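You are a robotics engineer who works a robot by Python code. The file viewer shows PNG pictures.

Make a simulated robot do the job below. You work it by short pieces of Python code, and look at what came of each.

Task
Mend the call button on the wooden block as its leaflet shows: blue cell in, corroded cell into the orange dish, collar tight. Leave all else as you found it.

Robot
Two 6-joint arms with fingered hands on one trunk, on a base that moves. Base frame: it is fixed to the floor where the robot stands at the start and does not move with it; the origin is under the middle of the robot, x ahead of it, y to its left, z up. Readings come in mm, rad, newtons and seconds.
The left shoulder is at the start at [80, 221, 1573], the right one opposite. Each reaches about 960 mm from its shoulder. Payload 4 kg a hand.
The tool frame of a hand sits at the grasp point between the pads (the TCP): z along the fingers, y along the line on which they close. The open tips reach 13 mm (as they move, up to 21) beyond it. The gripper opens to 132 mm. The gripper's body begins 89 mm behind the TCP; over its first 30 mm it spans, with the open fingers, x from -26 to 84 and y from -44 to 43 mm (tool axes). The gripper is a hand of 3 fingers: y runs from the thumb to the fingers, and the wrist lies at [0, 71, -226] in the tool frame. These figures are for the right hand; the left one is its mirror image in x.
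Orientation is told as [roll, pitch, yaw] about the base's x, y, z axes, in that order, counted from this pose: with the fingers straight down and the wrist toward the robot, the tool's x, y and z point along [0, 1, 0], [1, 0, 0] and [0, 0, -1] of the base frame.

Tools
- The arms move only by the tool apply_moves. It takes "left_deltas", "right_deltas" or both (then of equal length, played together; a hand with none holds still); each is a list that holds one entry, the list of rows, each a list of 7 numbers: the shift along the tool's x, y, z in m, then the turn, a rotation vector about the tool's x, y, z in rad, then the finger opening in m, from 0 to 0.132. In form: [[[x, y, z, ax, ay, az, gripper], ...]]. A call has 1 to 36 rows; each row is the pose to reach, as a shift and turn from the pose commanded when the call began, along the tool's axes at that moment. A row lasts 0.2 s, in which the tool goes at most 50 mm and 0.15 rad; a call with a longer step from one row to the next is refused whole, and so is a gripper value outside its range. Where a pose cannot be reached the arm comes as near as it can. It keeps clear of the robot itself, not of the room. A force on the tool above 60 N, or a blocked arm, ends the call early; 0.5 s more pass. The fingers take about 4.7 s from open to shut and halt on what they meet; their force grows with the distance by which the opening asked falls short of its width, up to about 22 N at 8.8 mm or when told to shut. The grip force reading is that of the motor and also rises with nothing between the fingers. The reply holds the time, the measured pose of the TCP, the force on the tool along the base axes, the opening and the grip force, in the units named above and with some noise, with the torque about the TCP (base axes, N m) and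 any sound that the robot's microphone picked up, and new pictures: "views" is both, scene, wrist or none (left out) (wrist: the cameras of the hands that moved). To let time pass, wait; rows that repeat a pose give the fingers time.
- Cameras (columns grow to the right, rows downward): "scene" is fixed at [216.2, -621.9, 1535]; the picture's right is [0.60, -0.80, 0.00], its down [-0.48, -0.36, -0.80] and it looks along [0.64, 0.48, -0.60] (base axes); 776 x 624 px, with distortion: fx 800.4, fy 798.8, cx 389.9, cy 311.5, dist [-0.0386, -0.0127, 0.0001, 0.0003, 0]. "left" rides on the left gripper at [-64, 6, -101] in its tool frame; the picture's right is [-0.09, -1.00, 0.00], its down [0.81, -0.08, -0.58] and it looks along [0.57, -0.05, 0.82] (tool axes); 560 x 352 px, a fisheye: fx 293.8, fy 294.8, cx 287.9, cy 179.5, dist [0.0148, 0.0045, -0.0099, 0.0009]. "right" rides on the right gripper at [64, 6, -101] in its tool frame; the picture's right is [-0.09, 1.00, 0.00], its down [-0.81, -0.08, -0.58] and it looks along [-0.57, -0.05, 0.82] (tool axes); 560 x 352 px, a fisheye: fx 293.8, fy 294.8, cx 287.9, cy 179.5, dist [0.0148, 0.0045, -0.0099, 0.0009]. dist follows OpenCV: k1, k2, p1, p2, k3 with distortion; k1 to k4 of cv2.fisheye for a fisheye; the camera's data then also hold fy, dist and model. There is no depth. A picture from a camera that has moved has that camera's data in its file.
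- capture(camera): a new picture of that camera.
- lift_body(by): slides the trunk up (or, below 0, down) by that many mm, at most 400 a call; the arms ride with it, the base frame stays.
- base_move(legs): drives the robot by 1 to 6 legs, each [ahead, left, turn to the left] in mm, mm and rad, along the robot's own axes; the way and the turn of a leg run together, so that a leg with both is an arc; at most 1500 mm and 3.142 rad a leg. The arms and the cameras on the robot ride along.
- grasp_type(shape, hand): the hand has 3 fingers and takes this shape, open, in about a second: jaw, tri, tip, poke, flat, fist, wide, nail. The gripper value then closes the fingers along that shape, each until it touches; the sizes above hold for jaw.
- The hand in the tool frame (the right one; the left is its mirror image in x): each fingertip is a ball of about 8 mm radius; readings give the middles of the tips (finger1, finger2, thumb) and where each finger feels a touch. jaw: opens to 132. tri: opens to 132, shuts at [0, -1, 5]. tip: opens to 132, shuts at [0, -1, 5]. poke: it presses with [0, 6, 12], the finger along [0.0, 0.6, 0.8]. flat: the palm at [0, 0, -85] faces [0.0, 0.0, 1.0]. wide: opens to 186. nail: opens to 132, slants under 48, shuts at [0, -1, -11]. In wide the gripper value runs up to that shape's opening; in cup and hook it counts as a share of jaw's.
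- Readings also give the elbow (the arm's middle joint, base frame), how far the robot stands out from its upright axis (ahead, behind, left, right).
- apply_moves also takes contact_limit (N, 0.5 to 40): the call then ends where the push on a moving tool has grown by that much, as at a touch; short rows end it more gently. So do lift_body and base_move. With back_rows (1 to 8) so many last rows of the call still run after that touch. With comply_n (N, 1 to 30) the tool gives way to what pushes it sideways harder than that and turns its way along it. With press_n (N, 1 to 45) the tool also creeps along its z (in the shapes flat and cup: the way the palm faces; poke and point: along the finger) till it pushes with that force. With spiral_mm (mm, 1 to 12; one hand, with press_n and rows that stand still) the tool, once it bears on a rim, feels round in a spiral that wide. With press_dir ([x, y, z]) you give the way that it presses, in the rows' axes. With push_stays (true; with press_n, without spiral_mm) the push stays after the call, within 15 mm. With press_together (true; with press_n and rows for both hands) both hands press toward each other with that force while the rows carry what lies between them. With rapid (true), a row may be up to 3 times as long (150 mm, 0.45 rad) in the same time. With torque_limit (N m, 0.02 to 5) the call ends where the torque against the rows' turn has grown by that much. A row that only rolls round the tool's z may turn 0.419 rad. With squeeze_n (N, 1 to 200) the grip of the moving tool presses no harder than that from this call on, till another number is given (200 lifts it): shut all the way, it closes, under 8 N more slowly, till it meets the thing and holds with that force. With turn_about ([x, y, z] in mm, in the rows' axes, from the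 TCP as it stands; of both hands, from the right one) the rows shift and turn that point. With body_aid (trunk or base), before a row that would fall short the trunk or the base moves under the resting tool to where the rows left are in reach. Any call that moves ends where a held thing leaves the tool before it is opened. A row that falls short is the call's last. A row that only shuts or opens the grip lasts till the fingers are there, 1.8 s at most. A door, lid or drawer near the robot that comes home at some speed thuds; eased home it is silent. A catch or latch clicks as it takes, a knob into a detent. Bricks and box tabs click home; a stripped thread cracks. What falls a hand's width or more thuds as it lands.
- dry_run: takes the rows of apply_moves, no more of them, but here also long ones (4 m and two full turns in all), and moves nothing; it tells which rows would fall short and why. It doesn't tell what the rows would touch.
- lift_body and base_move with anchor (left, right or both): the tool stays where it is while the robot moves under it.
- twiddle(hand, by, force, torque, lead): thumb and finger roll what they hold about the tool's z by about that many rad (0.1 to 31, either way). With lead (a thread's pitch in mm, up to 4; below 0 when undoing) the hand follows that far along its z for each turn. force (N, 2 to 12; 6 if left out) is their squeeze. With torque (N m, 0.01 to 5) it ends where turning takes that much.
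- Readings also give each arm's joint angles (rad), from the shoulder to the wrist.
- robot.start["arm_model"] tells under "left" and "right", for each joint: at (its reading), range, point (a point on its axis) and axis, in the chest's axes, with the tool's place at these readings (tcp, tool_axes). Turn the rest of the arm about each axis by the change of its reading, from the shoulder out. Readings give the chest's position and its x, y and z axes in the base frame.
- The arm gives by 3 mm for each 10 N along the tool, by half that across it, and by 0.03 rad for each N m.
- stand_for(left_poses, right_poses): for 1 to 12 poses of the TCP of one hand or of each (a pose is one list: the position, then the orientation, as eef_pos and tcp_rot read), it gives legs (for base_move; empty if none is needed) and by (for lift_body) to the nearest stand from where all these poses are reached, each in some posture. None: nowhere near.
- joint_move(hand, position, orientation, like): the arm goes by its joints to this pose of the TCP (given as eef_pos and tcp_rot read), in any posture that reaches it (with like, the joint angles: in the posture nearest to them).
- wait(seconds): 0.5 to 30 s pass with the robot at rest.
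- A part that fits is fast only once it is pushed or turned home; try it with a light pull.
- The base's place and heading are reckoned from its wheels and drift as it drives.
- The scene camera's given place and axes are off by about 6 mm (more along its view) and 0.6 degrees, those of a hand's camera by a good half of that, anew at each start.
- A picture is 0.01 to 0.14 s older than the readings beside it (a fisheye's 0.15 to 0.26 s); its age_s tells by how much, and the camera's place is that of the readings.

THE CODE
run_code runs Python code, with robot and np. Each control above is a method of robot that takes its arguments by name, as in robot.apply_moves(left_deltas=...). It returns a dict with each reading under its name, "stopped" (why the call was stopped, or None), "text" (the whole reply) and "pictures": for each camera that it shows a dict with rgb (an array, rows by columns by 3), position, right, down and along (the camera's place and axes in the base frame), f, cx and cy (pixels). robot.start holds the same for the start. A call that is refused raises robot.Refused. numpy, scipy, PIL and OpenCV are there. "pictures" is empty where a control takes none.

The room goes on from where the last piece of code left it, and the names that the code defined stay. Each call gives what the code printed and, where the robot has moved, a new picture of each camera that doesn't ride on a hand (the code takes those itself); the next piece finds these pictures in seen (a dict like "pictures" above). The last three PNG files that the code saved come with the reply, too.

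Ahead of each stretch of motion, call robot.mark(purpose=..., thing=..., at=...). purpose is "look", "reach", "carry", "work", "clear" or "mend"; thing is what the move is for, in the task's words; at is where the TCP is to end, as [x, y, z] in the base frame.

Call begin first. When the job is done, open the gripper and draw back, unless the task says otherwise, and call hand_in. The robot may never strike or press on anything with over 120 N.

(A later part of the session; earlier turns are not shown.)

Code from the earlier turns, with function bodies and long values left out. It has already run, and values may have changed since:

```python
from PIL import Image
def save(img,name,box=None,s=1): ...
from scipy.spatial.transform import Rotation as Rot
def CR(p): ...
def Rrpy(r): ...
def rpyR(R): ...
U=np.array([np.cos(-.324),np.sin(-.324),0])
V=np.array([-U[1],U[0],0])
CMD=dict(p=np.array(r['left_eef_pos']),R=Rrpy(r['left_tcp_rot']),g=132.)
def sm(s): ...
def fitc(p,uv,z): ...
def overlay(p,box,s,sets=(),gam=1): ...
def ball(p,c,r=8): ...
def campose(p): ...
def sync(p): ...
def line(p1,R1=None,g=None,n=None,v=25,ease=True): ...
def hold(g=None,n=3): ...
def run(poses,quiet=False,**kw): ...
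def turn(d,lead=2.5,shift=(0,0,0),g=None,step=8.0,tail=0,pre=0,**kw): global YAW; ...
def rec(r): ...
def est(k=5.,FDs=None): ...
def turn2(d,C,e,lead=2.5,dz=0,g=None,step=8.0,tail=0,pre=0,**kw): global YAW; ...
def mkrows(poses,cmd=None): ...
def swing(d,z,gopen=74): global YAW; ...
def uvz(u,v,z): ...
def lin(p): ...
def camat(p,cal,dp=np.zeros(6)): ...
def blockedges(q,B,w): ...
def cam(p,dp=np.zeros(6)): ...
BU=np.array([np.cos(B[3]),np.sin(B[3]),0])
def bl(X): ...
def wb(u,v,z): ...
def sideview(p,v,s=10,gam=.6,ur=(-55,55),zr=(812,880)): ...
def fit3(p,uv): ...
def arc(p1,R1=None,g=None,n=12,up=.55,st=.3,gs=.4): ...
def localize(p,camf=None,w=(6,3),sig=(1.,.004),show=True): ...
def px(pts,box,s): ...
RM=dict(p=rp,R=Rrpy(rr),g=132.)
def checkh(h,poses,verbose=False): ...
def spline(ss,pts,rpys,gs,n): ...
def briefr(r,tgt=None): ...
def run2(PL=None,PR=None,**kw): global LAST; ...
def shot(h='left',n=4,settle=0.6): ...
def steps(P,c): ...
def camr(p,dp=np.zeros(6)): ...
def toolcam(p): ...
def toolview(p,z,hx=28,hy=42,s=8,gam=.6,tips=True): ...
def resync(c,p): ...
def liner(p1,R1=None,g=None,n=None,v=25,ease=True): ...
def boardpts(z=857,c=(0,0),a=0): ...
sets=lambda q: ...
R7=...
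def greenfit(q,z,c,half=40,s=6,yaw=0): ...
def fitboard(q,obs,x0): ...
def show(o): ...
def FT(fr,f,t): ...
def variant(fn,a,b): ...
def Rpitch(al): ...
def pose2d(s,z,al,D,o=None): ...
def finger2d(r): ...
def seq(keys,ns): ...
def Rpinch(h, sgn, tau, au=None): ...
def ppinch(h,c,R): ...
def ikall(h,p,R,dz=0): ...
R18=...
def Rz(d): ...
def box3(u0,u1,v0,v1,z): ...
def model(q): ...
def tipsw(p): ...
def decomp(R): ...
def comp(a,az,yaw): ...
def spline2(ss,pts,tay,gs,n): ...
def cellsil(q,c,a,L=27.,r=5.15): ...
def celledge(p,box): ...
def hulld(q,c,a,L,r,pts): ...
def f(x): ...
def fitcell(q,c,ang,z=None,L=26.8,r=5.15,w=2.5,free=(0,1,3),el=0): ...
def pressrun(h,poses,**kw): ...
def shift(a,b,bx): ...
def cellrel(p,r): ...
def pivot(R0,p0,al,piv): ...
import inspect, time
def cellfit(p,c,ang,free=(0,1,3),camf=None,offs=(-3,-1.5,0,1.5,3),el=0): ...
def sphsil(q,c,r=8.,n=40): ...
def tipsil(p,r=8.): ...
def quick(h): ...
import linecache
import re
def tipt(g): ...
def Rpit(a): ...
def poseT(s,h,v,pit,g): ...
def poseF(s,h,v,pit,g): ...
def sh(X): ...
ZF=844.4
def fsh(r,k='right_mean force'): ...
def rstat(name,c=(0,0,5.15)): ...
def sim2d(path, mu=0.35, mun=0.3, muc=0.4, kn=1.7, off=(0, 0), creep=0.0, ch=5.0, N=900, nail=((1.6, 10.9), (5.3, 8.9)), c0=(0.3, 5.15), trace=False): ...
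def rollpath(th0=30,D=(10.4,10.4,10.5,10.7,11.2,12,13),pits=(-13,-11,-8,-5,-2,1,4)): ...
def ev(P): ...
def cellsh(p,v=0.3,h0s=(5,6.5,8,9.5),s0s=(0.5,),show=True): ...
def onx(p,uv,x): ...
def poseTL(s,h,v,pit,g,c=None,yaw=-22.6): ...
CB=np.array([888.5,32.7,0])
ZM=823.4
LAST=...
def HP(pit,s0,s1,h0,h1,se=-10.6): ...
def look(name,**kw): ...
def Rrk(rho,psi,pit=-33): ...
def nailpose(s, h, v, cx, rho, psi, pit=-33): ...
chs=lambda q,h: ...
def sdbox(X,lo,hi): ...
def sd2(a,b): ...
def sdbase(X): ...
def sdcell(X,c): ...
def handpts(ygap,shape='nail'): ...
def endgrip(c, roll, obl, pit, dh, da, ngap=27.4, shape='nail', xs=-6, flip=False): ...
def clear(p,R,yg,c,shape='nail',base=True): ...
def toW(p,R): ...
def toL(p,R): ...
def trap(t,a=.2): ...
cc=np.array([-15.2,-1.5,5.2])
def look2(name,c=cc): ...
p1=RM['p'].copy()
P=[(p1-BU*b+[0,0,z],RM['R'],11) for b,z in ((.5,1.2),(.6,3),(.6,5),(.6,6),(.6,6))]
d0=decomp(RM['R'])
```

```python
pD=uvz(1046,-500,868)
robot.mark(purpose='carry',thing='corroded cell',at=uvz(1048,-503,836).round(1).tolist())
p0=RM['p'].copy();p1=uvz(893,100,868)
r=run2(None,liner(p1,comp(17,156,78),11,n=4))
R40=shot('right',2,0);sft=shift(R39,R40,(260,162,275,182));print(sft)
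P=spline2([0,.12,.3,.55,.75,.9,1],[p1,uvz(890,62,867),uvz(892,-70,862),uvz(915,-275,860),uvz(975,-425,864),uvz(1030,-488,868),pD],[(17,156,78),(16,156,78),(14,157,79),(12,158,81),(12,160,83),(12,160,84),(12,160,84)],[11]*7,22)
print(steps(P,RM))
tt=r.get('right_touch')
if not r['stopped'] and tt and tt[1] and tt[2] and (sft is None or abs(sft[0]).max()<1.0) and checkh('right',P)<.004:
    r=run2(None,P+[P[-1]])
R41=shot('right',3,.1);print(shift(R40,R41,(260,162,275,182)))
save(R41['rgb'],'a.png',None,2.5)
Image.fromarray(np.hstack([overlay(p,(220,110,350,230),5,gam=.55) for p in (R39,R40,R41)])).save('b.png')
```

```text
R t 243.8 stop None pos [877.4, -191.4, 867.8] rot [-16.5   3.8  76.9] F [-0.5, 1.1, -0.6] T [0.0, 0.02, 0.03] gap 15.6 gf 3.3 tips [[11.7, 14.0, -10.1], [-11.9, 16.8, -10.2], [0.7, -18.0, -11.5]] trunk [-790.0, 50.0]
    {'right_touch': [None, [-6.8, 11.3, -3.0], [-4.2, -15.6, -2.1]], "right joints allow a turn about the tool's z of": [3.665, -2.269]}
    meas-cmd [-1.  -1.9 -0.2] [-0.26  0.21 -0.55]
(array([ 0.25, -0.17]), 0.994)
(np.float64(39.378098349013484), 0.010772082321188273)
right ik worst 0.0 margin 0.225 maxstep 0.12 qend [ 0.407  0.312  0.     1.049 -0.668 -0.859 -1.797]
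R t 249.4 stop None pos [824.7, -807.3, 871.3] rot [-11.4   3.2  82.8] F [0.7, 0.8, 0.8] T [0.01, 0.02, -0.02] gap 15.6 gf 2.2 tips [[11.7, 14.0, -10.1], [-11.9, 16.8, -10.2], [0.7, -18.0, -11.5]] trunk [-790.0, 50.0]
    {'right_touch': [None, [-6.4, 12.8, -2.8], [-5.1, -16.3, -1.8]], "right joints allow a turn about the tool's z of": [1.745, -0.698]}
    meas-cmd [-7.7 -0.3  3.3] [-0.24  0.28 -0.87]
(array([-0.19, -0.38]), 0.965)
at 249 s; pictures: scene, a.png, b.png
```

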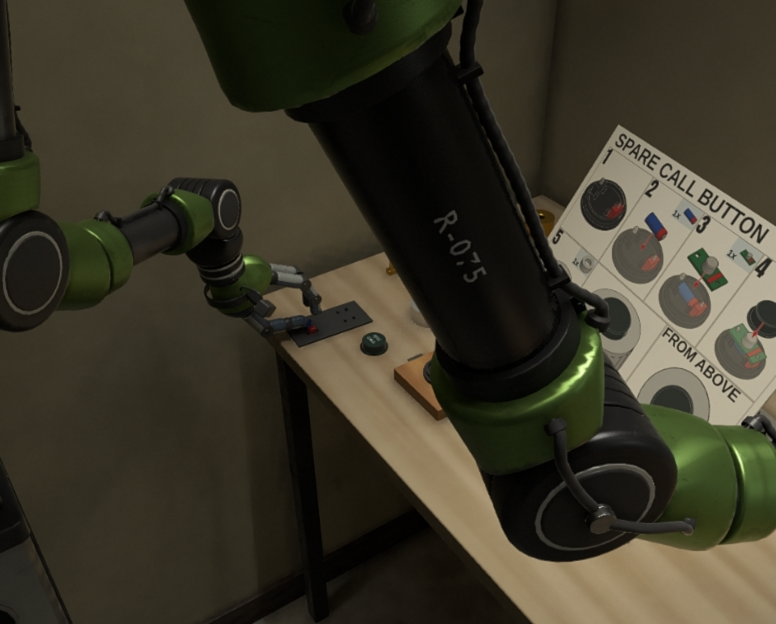

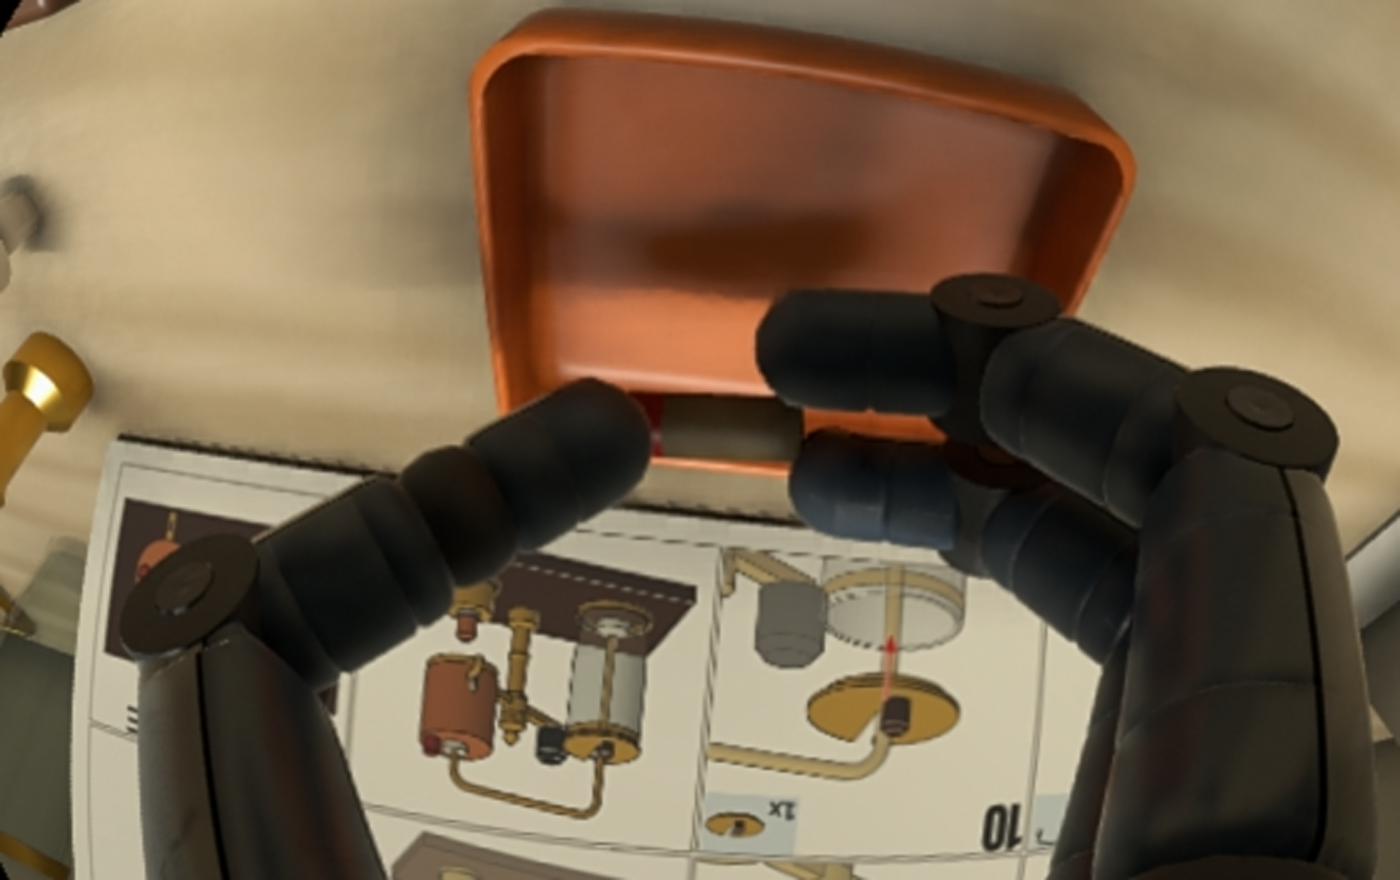

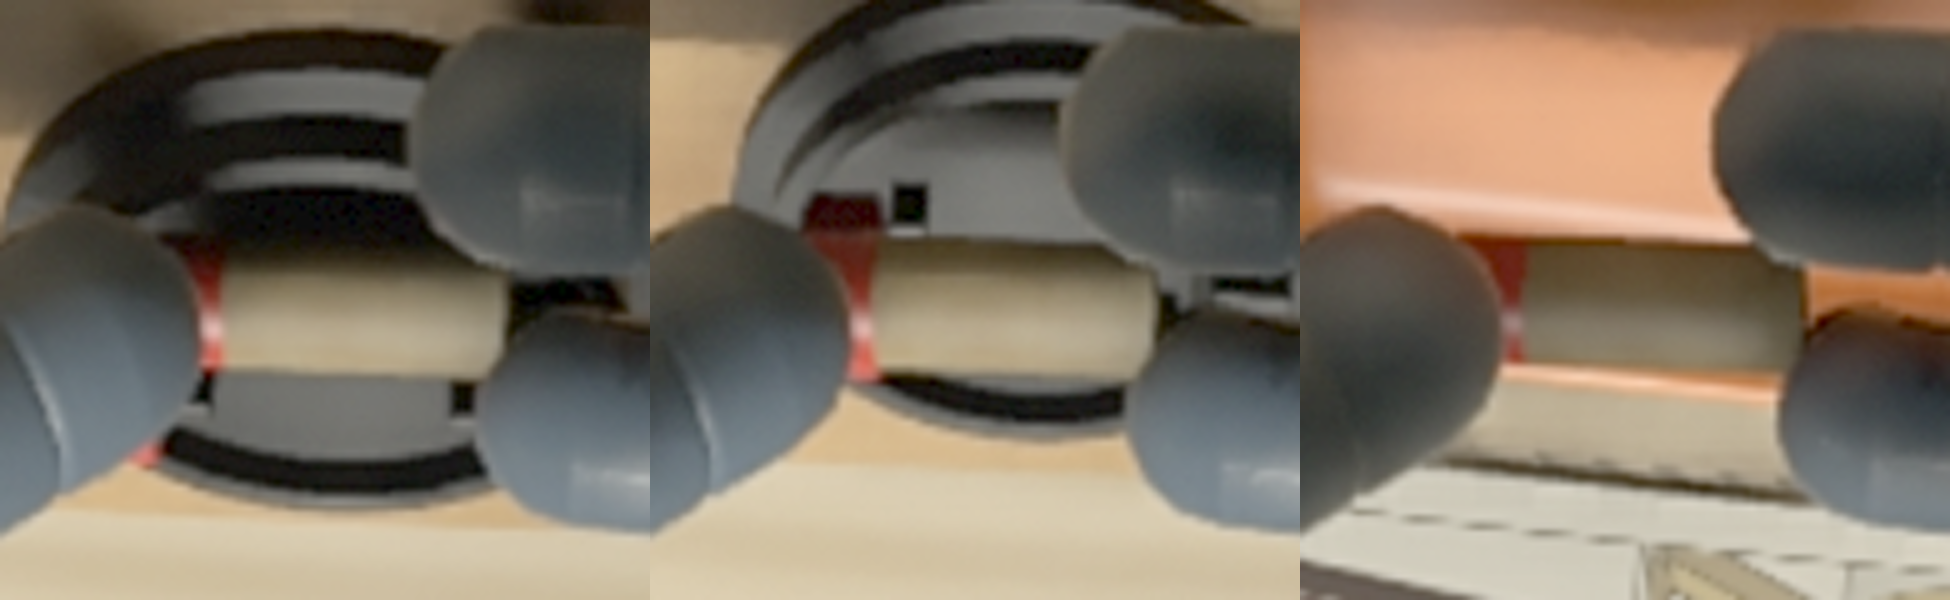

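```python
for flip in (False,True):
  for xs in (-6,6):
    obl=5.5*(1 if xs<0 else -1)
    pl,Rl,yg=endgrip((0,0,12),0,obl,2,1.7,0,xs=xs,flip=flip);pw,Rw=toW(pl,Rl)
    print(flip,xs,np.degrees(rpyR(Rw)).round(1),{k:v for k,v in clear(pl,Rl,yg,(0,0,12)).items()})
    print('   base',ikall('left',pw,Rw,-35)[:2]);print('   mat',ikall('left',np.r_[CB[:2],830],Rz(-3.4)@Rw,-35)[:2],ikall('left',np.r_[CB[:2],870],Rz(-3.4)@Rw,-35)[:1])
print(LAST['left_joint angles'])
```

```text
False -6 [ 0.   2.  76.3] {'T:pin': -0.1, 'T:cell': -0.2, 'Tn:pin': 0.2, 'Tn:cell': 0.1, 'F-:pin': -2.8, 'F-:cell': 0.1, 'F-n:pin': -1.3, 'F-n:cell': 0.1}
   base [array([-0.04, -0.01,  0.  ,  1.45, -2.4 ,  1.39, -1.57]), array([-0.04, -0.01,  0.  ,  1.45,  0.74, -1.39,  1.57])]
   mat [array([ 0.58, -0.03,  0.  ,  1.39, -2.53,  1.77, -2.14]), array([ 0.58, -0.03,  0.  ,  1.39,  0.61, -1.77,  1.  ])] [array([ 0.58, -0.06,  0.  ,  1.54, -2.51,  1.87, -2.07])]
False 6 [-0.   2.  65.3] {'T:pin': -0.1, 'T:cell': -0.2, 'Tn:pin': 0.2, 'Tn:cell': 0.1, 'F+:pin': -2.8, 'F+:cell': 0.1, 'F+n:pin': -1.3, 'F+n:cell': 0.1}
   base [array([-0.04,  0.07,  0.  ,  1.36, -2.41,  1.51, -1.72]), array([-0.04,  0.07,  0.  ,  1.36,  0.73, -1.51,  1.42])]
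   mat [array([ 0.56, -0.  ,  0.  ,  1.36, -2.6 ,  1.85, -2.28]), array([ 0.56, -0.  ,  0.  ,  1.36,  0.54, -1.85,  0.86])] [array([ 0.56, -0.03,  0.  ,  1.51, -2.58,  1.96, -2.21])]
True -6 [   0.     2.  -103.7] {'T:pin': -0.4, 'T:cell': -0.2, 'Tn:pin': -0.5, 'Tn:cell': 0.1, 'F-:pin': -2.5, 'F-:cell': 0.1, 'F-n:pin': -0.8, 'F-n:cell': 0.1}
   base [array([-0.42,  0.16,  0.  ,  1.24, -0.64, -1.76, -1.08]), array([-0.42,  0.16,  0.  ,  1.24,  2.5 ,  1.76,  2.06])]
   mat [array([ 0.12, -0.18,  0.  ,  1.53, -0.75, -1.34, -1.5 ])] [array([ 0.12, -0.2 ,  0.  ,  1.68, -0.74, -1.43, -1.59])]
True 6 [   0.     2.  -114.7] {'T:pin': -0.4, 'T:cell': -0.2, 'Tn:pin': -0.5, 'Tn:cell': 0.1, 'F+:pin': -2.5, 'F+:cell': 0.1, 'F+n:pin': -0.8, 'F+n:cell': 0.1}
   base [array([-0.45,  0.09,  0.  ,  1.33, -0.69, -1.68, -1.22]), array([-0.45,  0.09,  0.  ,  1.33,  2.45,  1.68,  1.92])]
   mat [array([ 0.13, -0.21,  0.  ,  1.57, -0.75, -1.21, -1.65])] [array([ 0.13, -0.24,  0.  ,  1.71, -0.73, -1.29, -1.74])]
[0.632, -0.415, 0.0, 1.749, 0.094, -1.222, -0.749]
at 249 s; pictures: none, as the robot has not moved
```

```python
MM=Rz(-22.6)
def toM(p,R,c=None): 
    c=CB if c is None else c;return np.r_[c[:2],ZM]+MM@p,MM@R
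pl,Rl,yg=endgrip((0,-.6,5.15),0,-6,2,1.7,0,xs=6);pB,RB=toM(pl,Rl);print(pB,np.degrees(rpyR(RB)))
P1=line(np.r_[pB[:2]-[3,0],866],Rrpy(np.radians([0,-12,-12])),50,n=7)
print(steps(P1,CMD))
if checkh('left',P1)<.004 and steps(P1,CMD)[1]<.15:
    robot.mark(purpose='reach',thing='blue cell, by its flat ends',at=pB.round(1).tolist())
    r=run2(P1,None)
    r=robot.grasp_type(shape='nail',hand='left');LAST=r;CMD['g']=132.
    pH=pB+[0,0,10];rv=Rot.from_matrix(RB@CMD['R'].T).as_rotvec();n=18
    P=[(CMD['p']+(pH-CMD['p'])*sm(i/n),Rot.from_rotvec(rv*sm(i/n)).as_matrix()@CMD['R'],22) for i in range(1,n+1)]
    if checkh('left',P)<.004: r=run2(P+[P[-1]],None)
    briefr(r)
    L34=shot('left',4,.2);x,sil=cellfit(L34,np.r_[CB[:2],828.55-(r['left_eef_pos'][2]-CMD['p'][2])],67.4,offs=(-2,0,2))
    Image.fromarray(np.hstack([overlay(L34,(200,60,390,230),5,gam=.55),overlay(L34,(200,60,390,230),5,sil,gam=.55)])).save('a.png')
```

```text
[894.636  31.288 828.619] [0. 0. 0.]
(np.float64(3.0412223733988033), 0.295129986461595)
left ik worst 0.0 margin 0.097 maxstep 0.277 qend [ 0.572 -0.106  0.     1.584  0.499 -1.91   0.598]
at 249 s; pictures: none, as the robot has not moved
```

```python
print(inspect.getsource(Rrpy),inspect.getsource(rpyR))
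RBlue=RB.copy();RB=np.array([[0,1,0],[1,0,0],[0,0,-1.]])
import ast,types,dis
cur=int(re.search(r'\d+',toM.__code__.co_filename).group());first=int(re.search(r'\d+',cellfit.__code__.co_filename).group())-8
mine=set()
for i in range(first,cur+1):
    s_=''.join(linecache.getlines('code%d'%i))
    if s_: mine|={i_.argval for i_ in dis.get_instructions(compile(s_,'x','exec')) if i_.opname=='STORE_NAME'}
def gl(co):
    o={i_.argval for i_ in dis.get_instructions(co) if i_.opname=='LOAD_GLOBAL'}
    for k_ in co.co_consts:
        if isinstance(k_,types.CodeType): o|=gl(k_)
    return o
for k_,f_ in list(globals().items()):
    if isinstance(f_,types.FunctionType) and f_.__code__.co_filename.startswith('code') and int(f_.__code__.co_filename[4:])<first:
        hit=gl(f_.__code__)&mine-{'LAST','time'}
        if hit: print(k_,hit)
print(np.degrees(rpyR(RBlue)),np.degrees(rpyR(CMD['R'])))
```

```text
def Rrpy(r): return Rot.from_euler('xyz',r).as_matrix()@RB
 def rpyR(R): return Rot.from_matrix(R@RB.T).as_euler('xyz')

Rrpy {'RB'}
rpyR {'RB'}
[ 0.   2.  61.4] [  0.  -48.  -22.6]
at 249 s; pictures: none, as the robot has not moved
```

```python
P1=line(np.r_[pB[:2]-[3,0],866],Rrpy(np.radians([0,-12,-12])),50,n=7)
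print(steps(P1,CMD))
if checkh('left',P1)<.004 and steps(P1,CMD)[1]<.15:
    robot.mark(purpose='reach',thing='blue cell, by its flat ends',at=pB.round(1).tolist())
    r=run2(P1,None)
    r=robot.grasp_type(shape='nail',hand='left');LAST=r;CMD['g']=132.
    pH=pB+[0,0,10];rv=Rot.from_matrix(RBlue@CMD['R'].T).as_rotvec();n=18
    P=[(CMD['p']+(pH-CMD['p'])*sm(i/n),Rot.from_rotvec(rv*sm(i/n)).as_matrix()@CMD['R'],22) for i in range(1,n+1)]
    if checkh('left',P)<.004: r=run2(P+[P[-1]],None)
    briefr(r)
    L34=shot('left',4,.2);x,sil=cellfit(L34,np.r_[CB[:2],828.55-(r['left_eef_pos'][2]-CMD['p'][2])],67.4,offs=(-2,0,2))
    Image.fromarray(np.hstack([overlay(L34,(200,60,390,230),5,gam=.55),overlay(L34,(200,60,390,230),5,sil,gam=.55)])).save('a.png')
```

```text
(np.float64(3.0412223733988033), 0.13921567628080384)
left ik worst 0.0 margin 0.026 maxstep 0.167 qend [ 0.348 -0.095  0.     1.601 -0.125 -1.981 -0.266]
t 251.9 stop None pos [888.9, 30.3, 865.7] rot [  0.2 -12.1 -12.3] F [-0.5, 0.0, 1.0] T [0.05, 0.03, -0.01] gap 48.9 gf 0.0 tips [[-11.6, 33.4, 6.3], [11.5, 33.2, 5.5], [-0.2, -33.7, 3.5]]
    {"left joints allow a turn about the tool's z of": [2.443, -3.142]}
    meas-cmd [-2.7 -1.  -0.3] [ 0.2  -0.13 -0.21] [-790.0, 50.0]
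left ik worst 0.021 margin 0.0 maxstep 0.097 qend [ 0.546  0.008  0.     1.372  0.548 -1.875  0.872]
R t 252.8 stop None pos [824.7, -807.1, 871.3] rot [-11.4   3.2  82.8] F [0.0, -0.8, 0.0] T [-0.01, 0.01, 0.01] gap 15.6 gf 2.9 tips [[11.7, 14.0, -10.1], [-11.9, 16.8, -10.2], [0.7, -18.0, -11.5]] trunk [-790.0, 50.0]
    {'right_touch': [None, [-6.3, 13.0, -3.1], [-5.3, -16.0, -2.2]]}
cell [887.43  32.86 828.85] [67.3  0. ] L 26.8 tool [  0.66 -12.06  35.42] 68 102
at 253 s; pictures: scene, a.png
```

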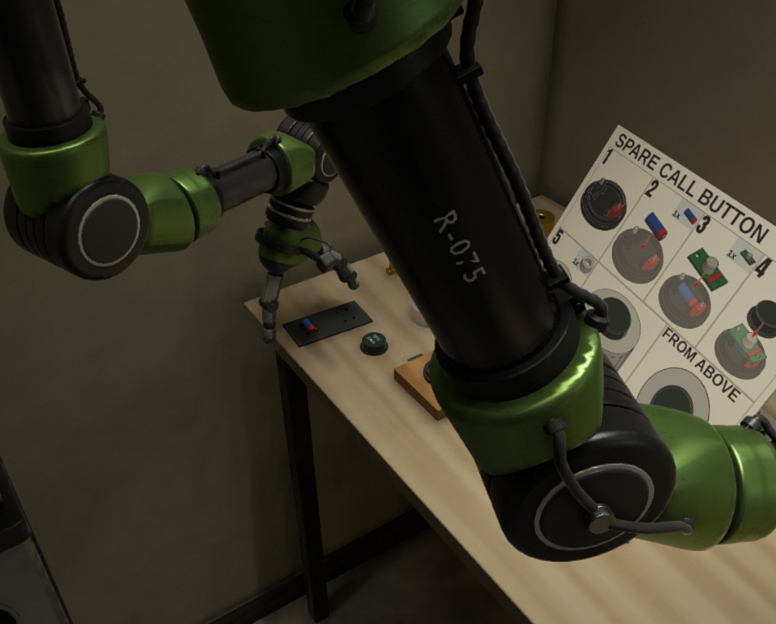

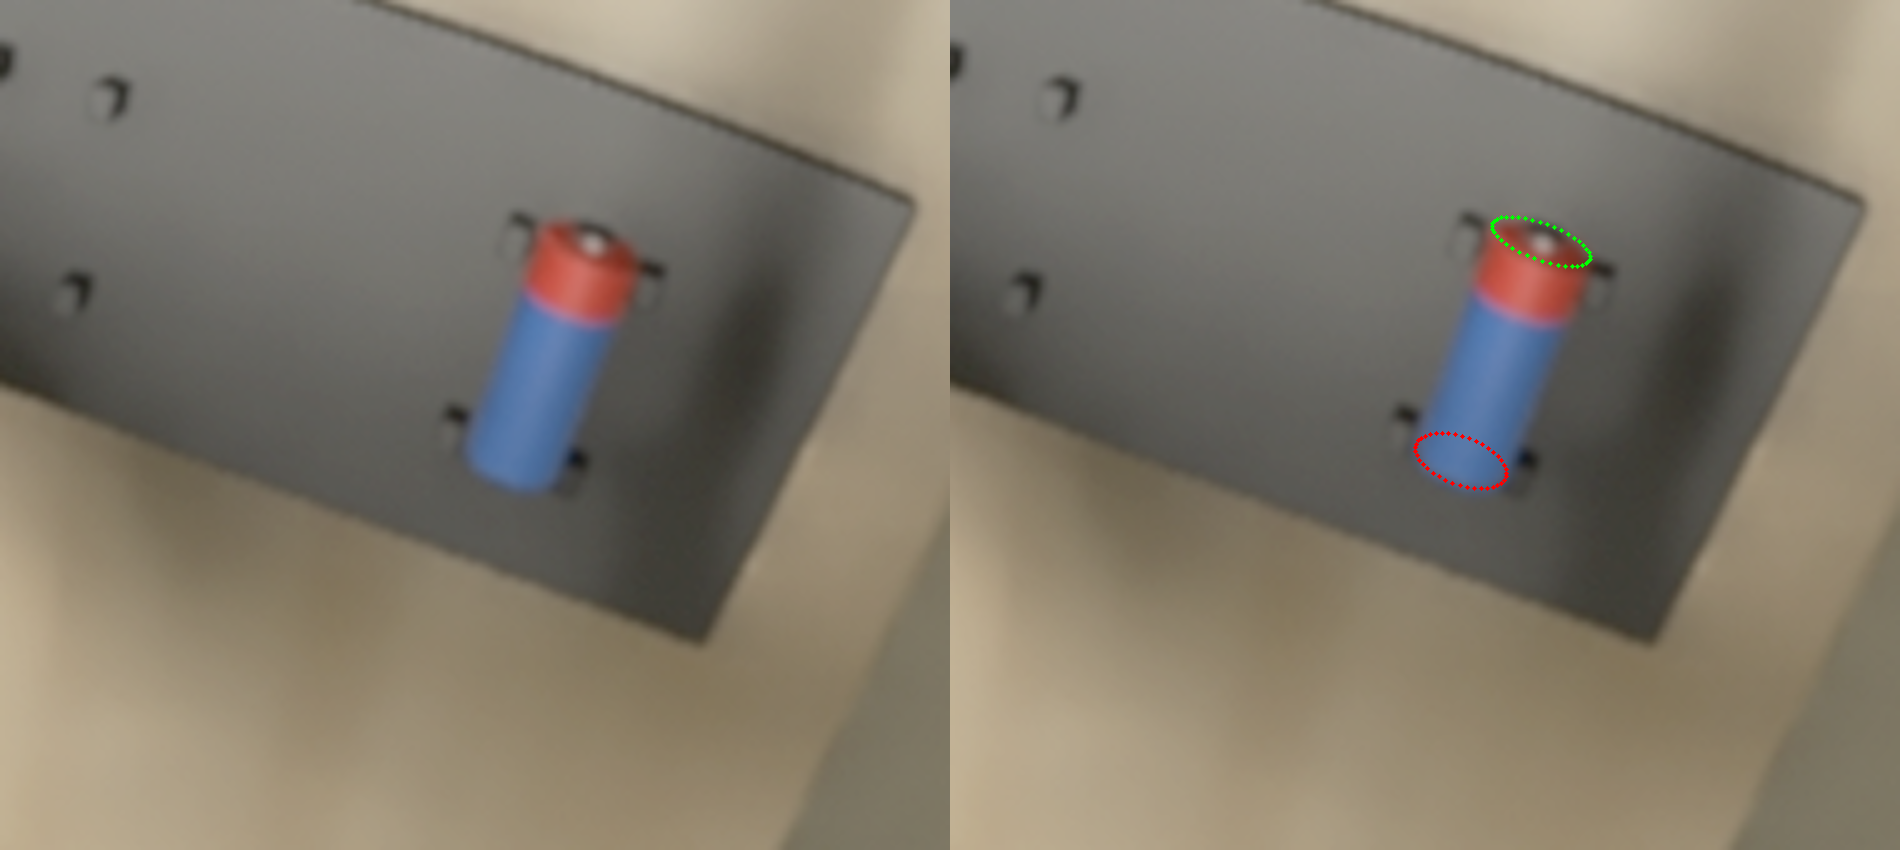

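```python
d0=decomp(CMD['R']);d1=decomp(RBlue);print(d0,d1)
P=spline2([0,.25,.5,.8,1],[CMD['p'],CMD['p']*.85+pH*.15,(CMD['p']+pH)/2,CMD['p']*.1+pH*.9,pH],[d0,(12,168,2),(10,165,27),(4,120,55),d1],[22]*5,18)
print(steps(P,CMD))
if checkh('left',P)<.004:
    r=run2(P+[P[-1]],None)
    L35=shot('left',4,.2);x,sil=cellfit(L35,np.r_[CB[:2],828.55-(r['left_eef_pos'][2]-CMD['p'][2])],67.4,offs=(-2,0,2))
    Image.fromarray(np.hstack([overlay(L35,(200,60,390,230),5,gam=.55),overlay(L35,(200,60,390,230),5,[*sil,*tipsil(L35,8.6)],gam=.55)])).save('a.png')
```

```text
(np.float64(12.0), np.float64(168.0), np.float64(-12.000000000000002)) (np.float64(1.9999999999999993), np.float64(61.4), np.float64(61.4))
(np.float64(2.4168285703187893), 0.10983470748344026)
left ik worst 0.0 margin 0.016 maxstep 0.09 qend [ 0.546  0.008  0.     1.372  0.548 -1.875  0.872]
t 256.9 stop None pos [892.9, 31.0, 838.8] rot [ 0.   1.4 61.1] F [0.0, 0.9, -0.8] T [0.0, -0.01, 0.0] gap 21.7 gf 0.0 tips [[-11.8, 18.9, -10.7], [11.9, 19.2, -10.9], [0.5, -20.1, -10.5]]
    {"left joints allow a turn about the tool's z of": [0.349, -1.92]}
    meas-cmd [-1.7 -0.3  0.2] [ 0.5  -0.27 -0.32] [-790.0, 50.0]
cell [886.15  32.39 828.37] [67.9  0. ] L 26.8 tool [ 7.98 -2.74 10.35] 92 112
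at 257 s; pictures: scene, a.png
```

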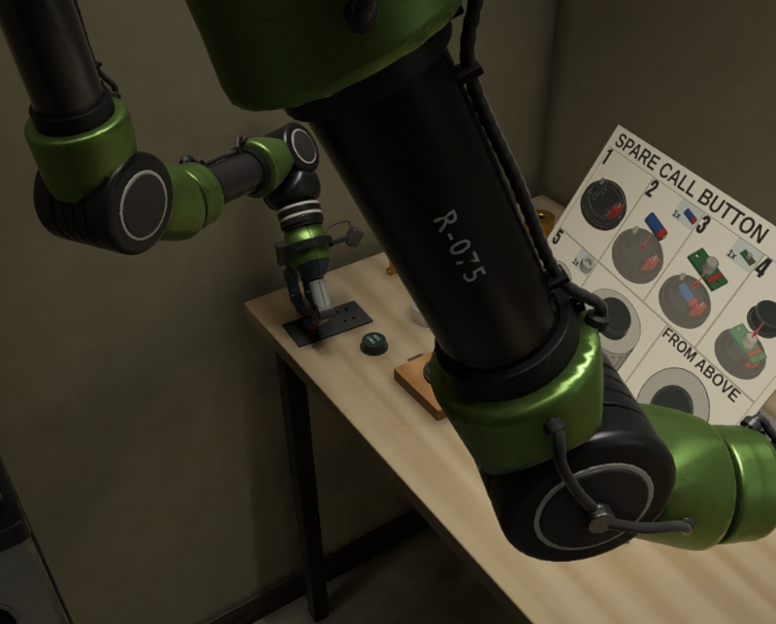

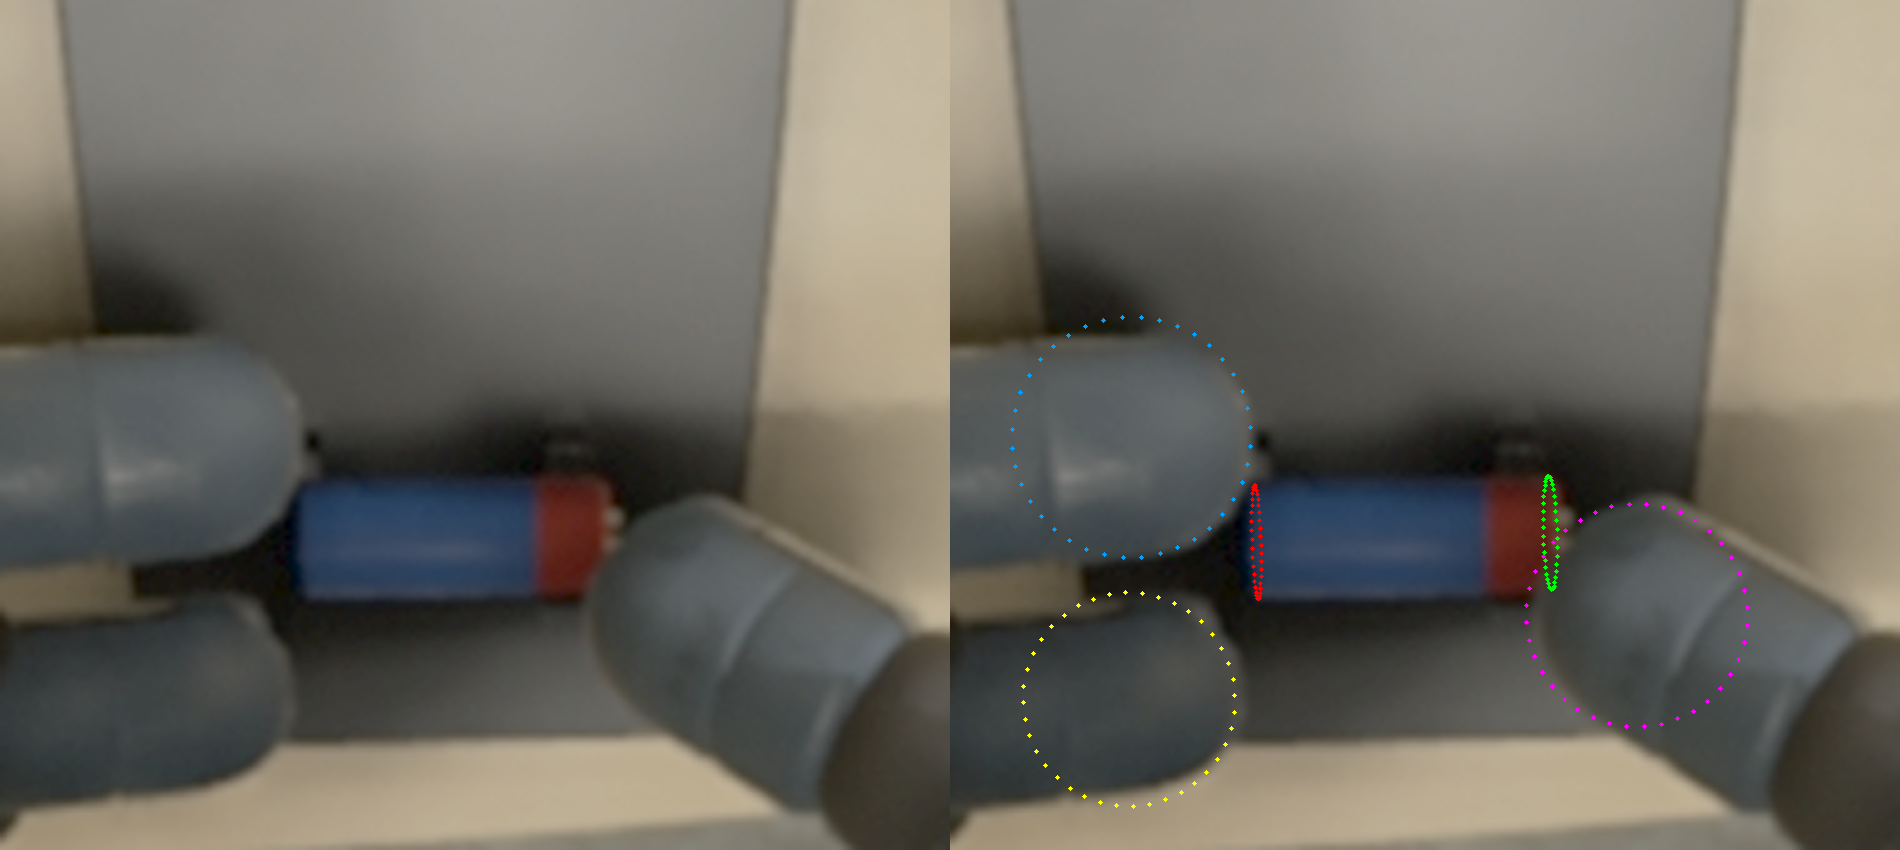

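```python
p1=CMD['p']+CMD['R']@[1.3,-.6,0];p1[2]=828.3
P=line(p1,n=4);r=run2(P+[P[-1]]*2,None)
def lookL(name,z=None,c=None):
    p=shot('left',4,.1);globals()[name]=p
    c=np.r_[886.5,32.4,828.55-(LAST['left_eef_pos'][2]-CMD['p'][2])] if c is None else c
    x,sil=cellfit(p,c,np.degrees(rpyR(CMD['R']))[2]+6,offs=(-1,0,1))
    Image.fromarray(np.hstack([overlay(p,(200,70,390,240),5,gam=.55),overlay(p,(200,70,390,240),5,[*sil],gam=.55)])).save('a.png');return p
lookL('L36');
```

```text
t 258.2 stop None pos [891.5, 31.3, 828.1] rot [ 0.   1.4 60.8] F [-1.5, -0.2, 0.4] T [-0.06, 0.0, 0.04] gap 21.7 gf 0.1 tips [[-11.8, 18.9, -10.7], [11.9, 19.2, -10.9], [0.5, -20.1, -10.5]]
    {'left_mean force': [0.16, -0.28, 0.17], "left joints allow a turn about the tool's z of": [0.524, -2.094]}
    meas-cmd [-1.7 -0.1 -0.2] [ 0.5  -0.27 -0.55] [-790.0, 50.0]
cell [887.24  32.14 828.75] [67.5  0. ] L 26.8 tool [ 5.6  -2.21 -0.37] 79 105
at 258 s; pictures: scene, a.png
```

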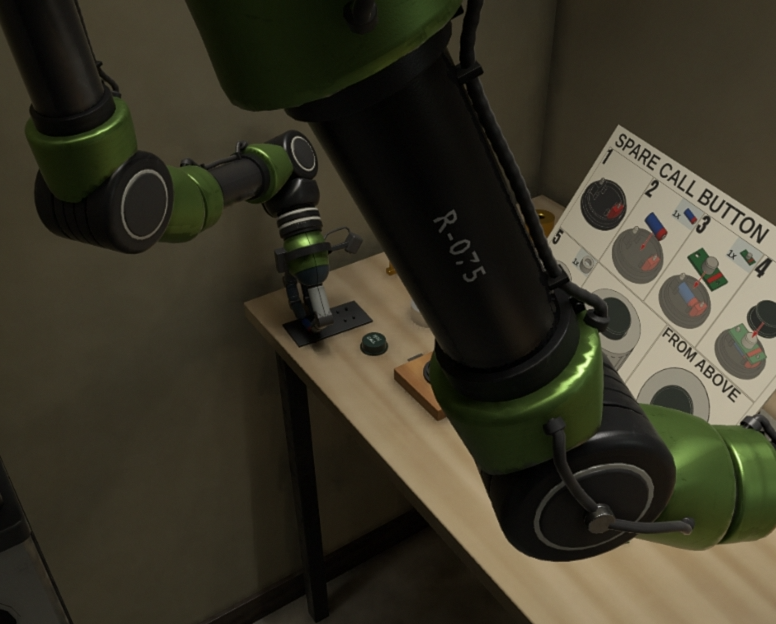

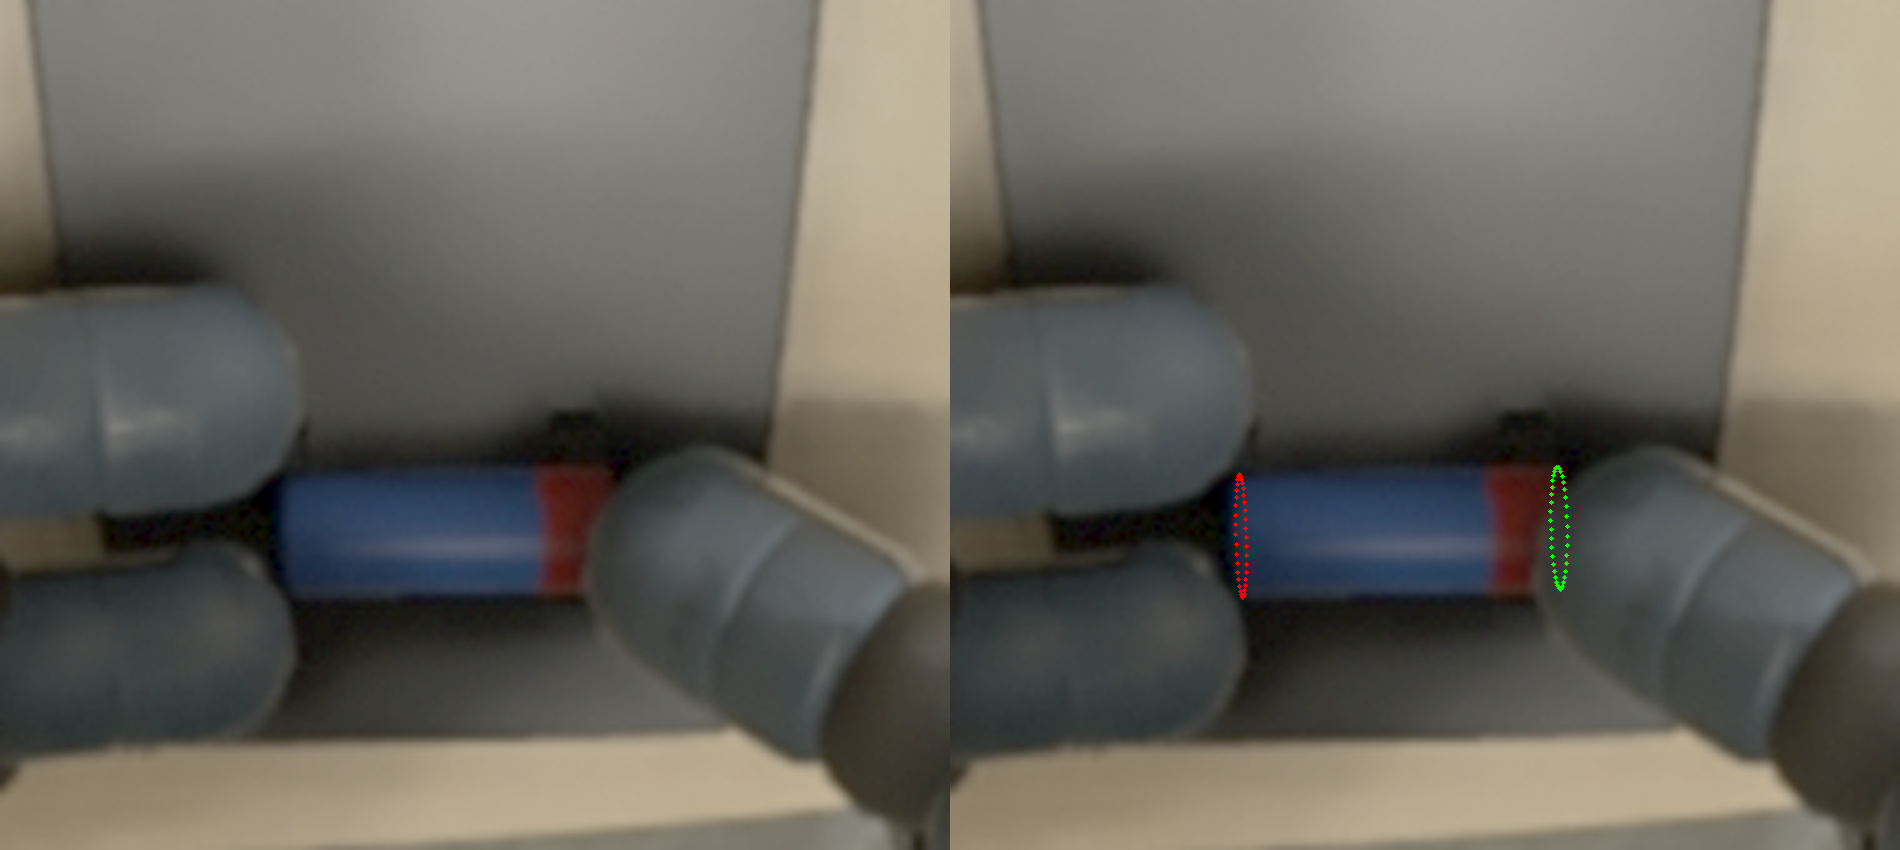

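```python
p1=CMD['p'].copy()
r=run2([(p1,CMD['R'],11)]*3,None,squeeze_n=3)
L37=quick('left');tt=r.get('left_touch')
if tt and tt[1] and tt[2] and 14<r['left_finger_gap']<19:
    robot.mark(purpose='carry',thing='blue cell',at=wb(6,2,ZF+14).round(1).tolist())
    r=run2([(p1+[0,0,z],CMD['R'],11) for z in (1.2,3,5.5,7,7)],None)
L38=shot('left',3,.1);print(shift(L37,L38,(300,166,313,186)))
Image.fromarray(np.hstack([overlay(p,(200,70,390,240),5,gam=.55) for p in (L37,L38)])).save('a.png')
```

```text
t 259.4 stop None pos [891.5, 31.3, 828.5] rot [ 0.1  1.4 61. ] F [0.5, -0.8, 1.6] T [-0.02, -0.02, 0.02] gap 15.4 gf 3.3 tips [[-11.6, 14.1, -10.5], [12.2, 18.1, -10.0], [0.3, -16.5, -12.4]]
    {'left_mean force': [0.0, -0.16, 0.9], 'left_touch': [None, [6.9, 11.9, -3.1], [4.8, -15.7, -2.9]], "left joints allow a turn about the tool's z of": [0.524, -2.094]}
    meas-cmd [-1.7 -0.1  0.2] [ 0.55 -0.17 -0.44] [-790.0, 50.0]
t 260.6 stop None pos [891.5, 31.5, 835.1] rot [ 0.1  1.4 61. ] F [-0.4, -0.2, 0.5] T [-0.02, -0.01, -0.02] gap 15.0 gf 2.7 tips [[-11.6, 14.1, -10.5], [12.2, 18.1, -10.0], [0.3, -16.5, -12.4]]
    {'left_touch': [None, [7.7, 12.7, -2.3], [4.8, -15.3, -2.0]], "left joints allow a turn about the tool's z of": [0.349, -2.094]}
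    meas-cmd [-1.7  0.1 -0.2] [ 0.55 -0.17 -0.44] [-790.0, 50.0]
(array([-1.97, -0.52]), 0.91)
at 261 s; pictures: scene, a.png
```

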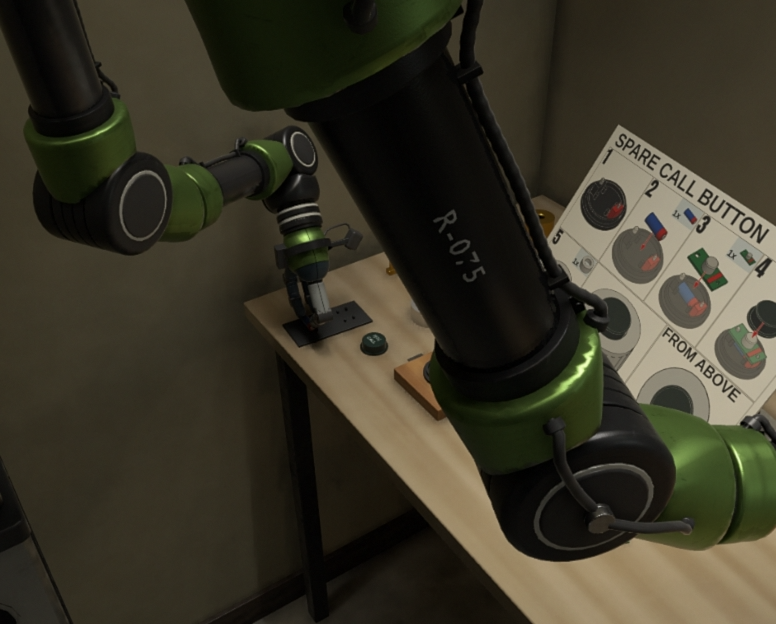

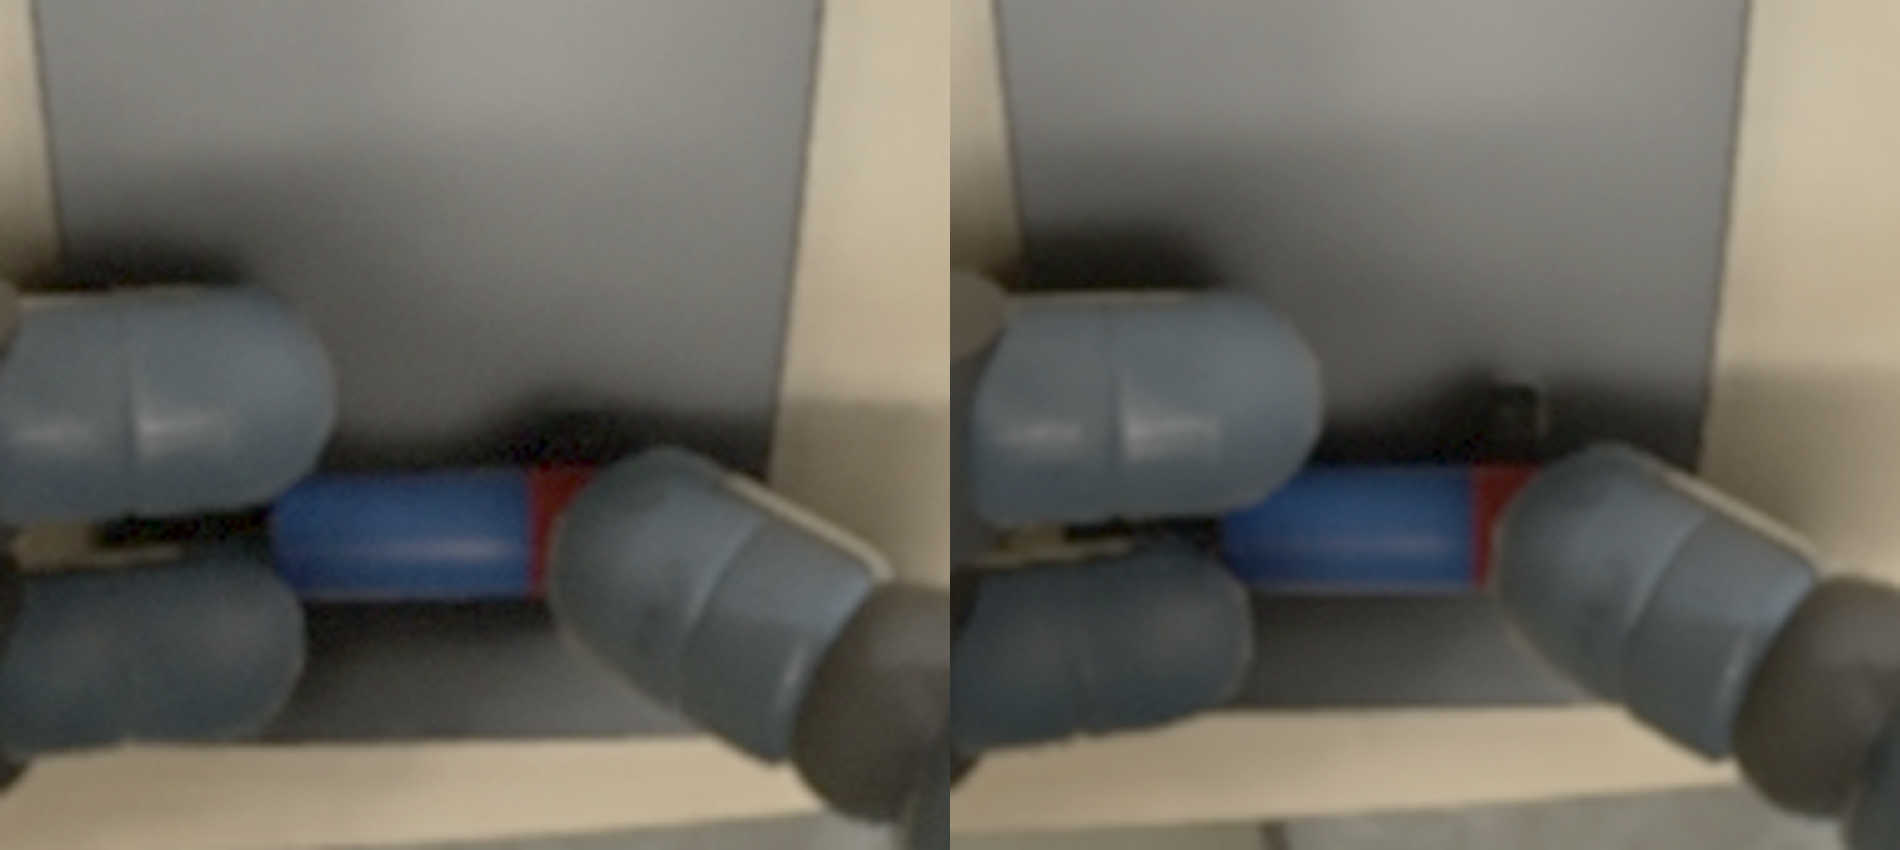

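```python
pl,Rl,yg=endgrip((0,-.5,23),0,-5.5,2,1.7,0,xs=6);pI,RI=toW(pl,Rl)
p0=CMD['p'].copy();d0=decomp(CMD['R']);d1=decomp(RI);dm=tuple((np.array(d0)+d1)/2)
mid=lambda s,z:np.r_[(p0+(pI-p0)*s)[:2],z]
P=spline2([0,.2,.55,.85,1],[p0,mid(.06,851),mid(.55,869),mid(.95,871),pI],[d0,d0,dm,d1,d1],[11]*5,12)
print(steps(P,CMD))
if checkh('left',P)<.004:
    r=run2(P+[P[-1]],None)
    L39=shot('left',5,.2);q=localize(L39);print(shift(L38,L39,(298,166,311,186)))
    x,sil=cellfit(L39,CMD['p']+L39['d'][:3]+CMD['R']@[5.4,-1,0],70.8,offs=(-1,0,1),camf=lambda p:q);print(toL(x[:3],np.eye(3))[0])
    Image.fromarray(np.hstack([overlay(L39,(200,60,390,230),5,gam=.5),overlay(L39,(200,60,390,230),5,[*sil,*model(q)],gam=.5)])).save('a.png')
```

```text
(np.float64(31.818150337331506), 0.01221208175001295)
left ik worst 0.0 margin 0.118 maxstep 0.087 qend [-0.043  0.059  0.     1.4    0.731 -1.539  1.441]
t 263.4 stop None pos [906.5, -194.3, 866.2] rot [ 0.1  1.9 64.7] F [-0.4, -0.1, -1.3] T [-0.02, -0.01, -0.02] gap 15.6 gf 3.1 tips [[-11.6, 14.1, -10.5], [11.9, 16.9, -10.2], [-0.1, -17.8, -11.9]]
    {'left_touch': [None, [7.4, 13.4, -3.4], [5.1, -16.6, -1.8]], "left joints allow a turn about the tool's z of": [1.047, -1.396]}
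    meas-cmd [-4.3 -0.1 -1.3] [ 0.12  0.01 -0.66] [-790.0, 50.0]
loc 33 [ 0  0 15 18] [-0.869  1.487  0.699] [ 0.014  0.017 -0.258]
(array([8.92, 2.78]), 0.582)
cell [ 903.97 -192.1   868.2 ] [71.5  0. ] L 26.8 tool [ 7.1  -0.95 -0.7 ] 57 85
[-0.964  0.972 23.803]
at 263 s; pictures: scene, a.png
```

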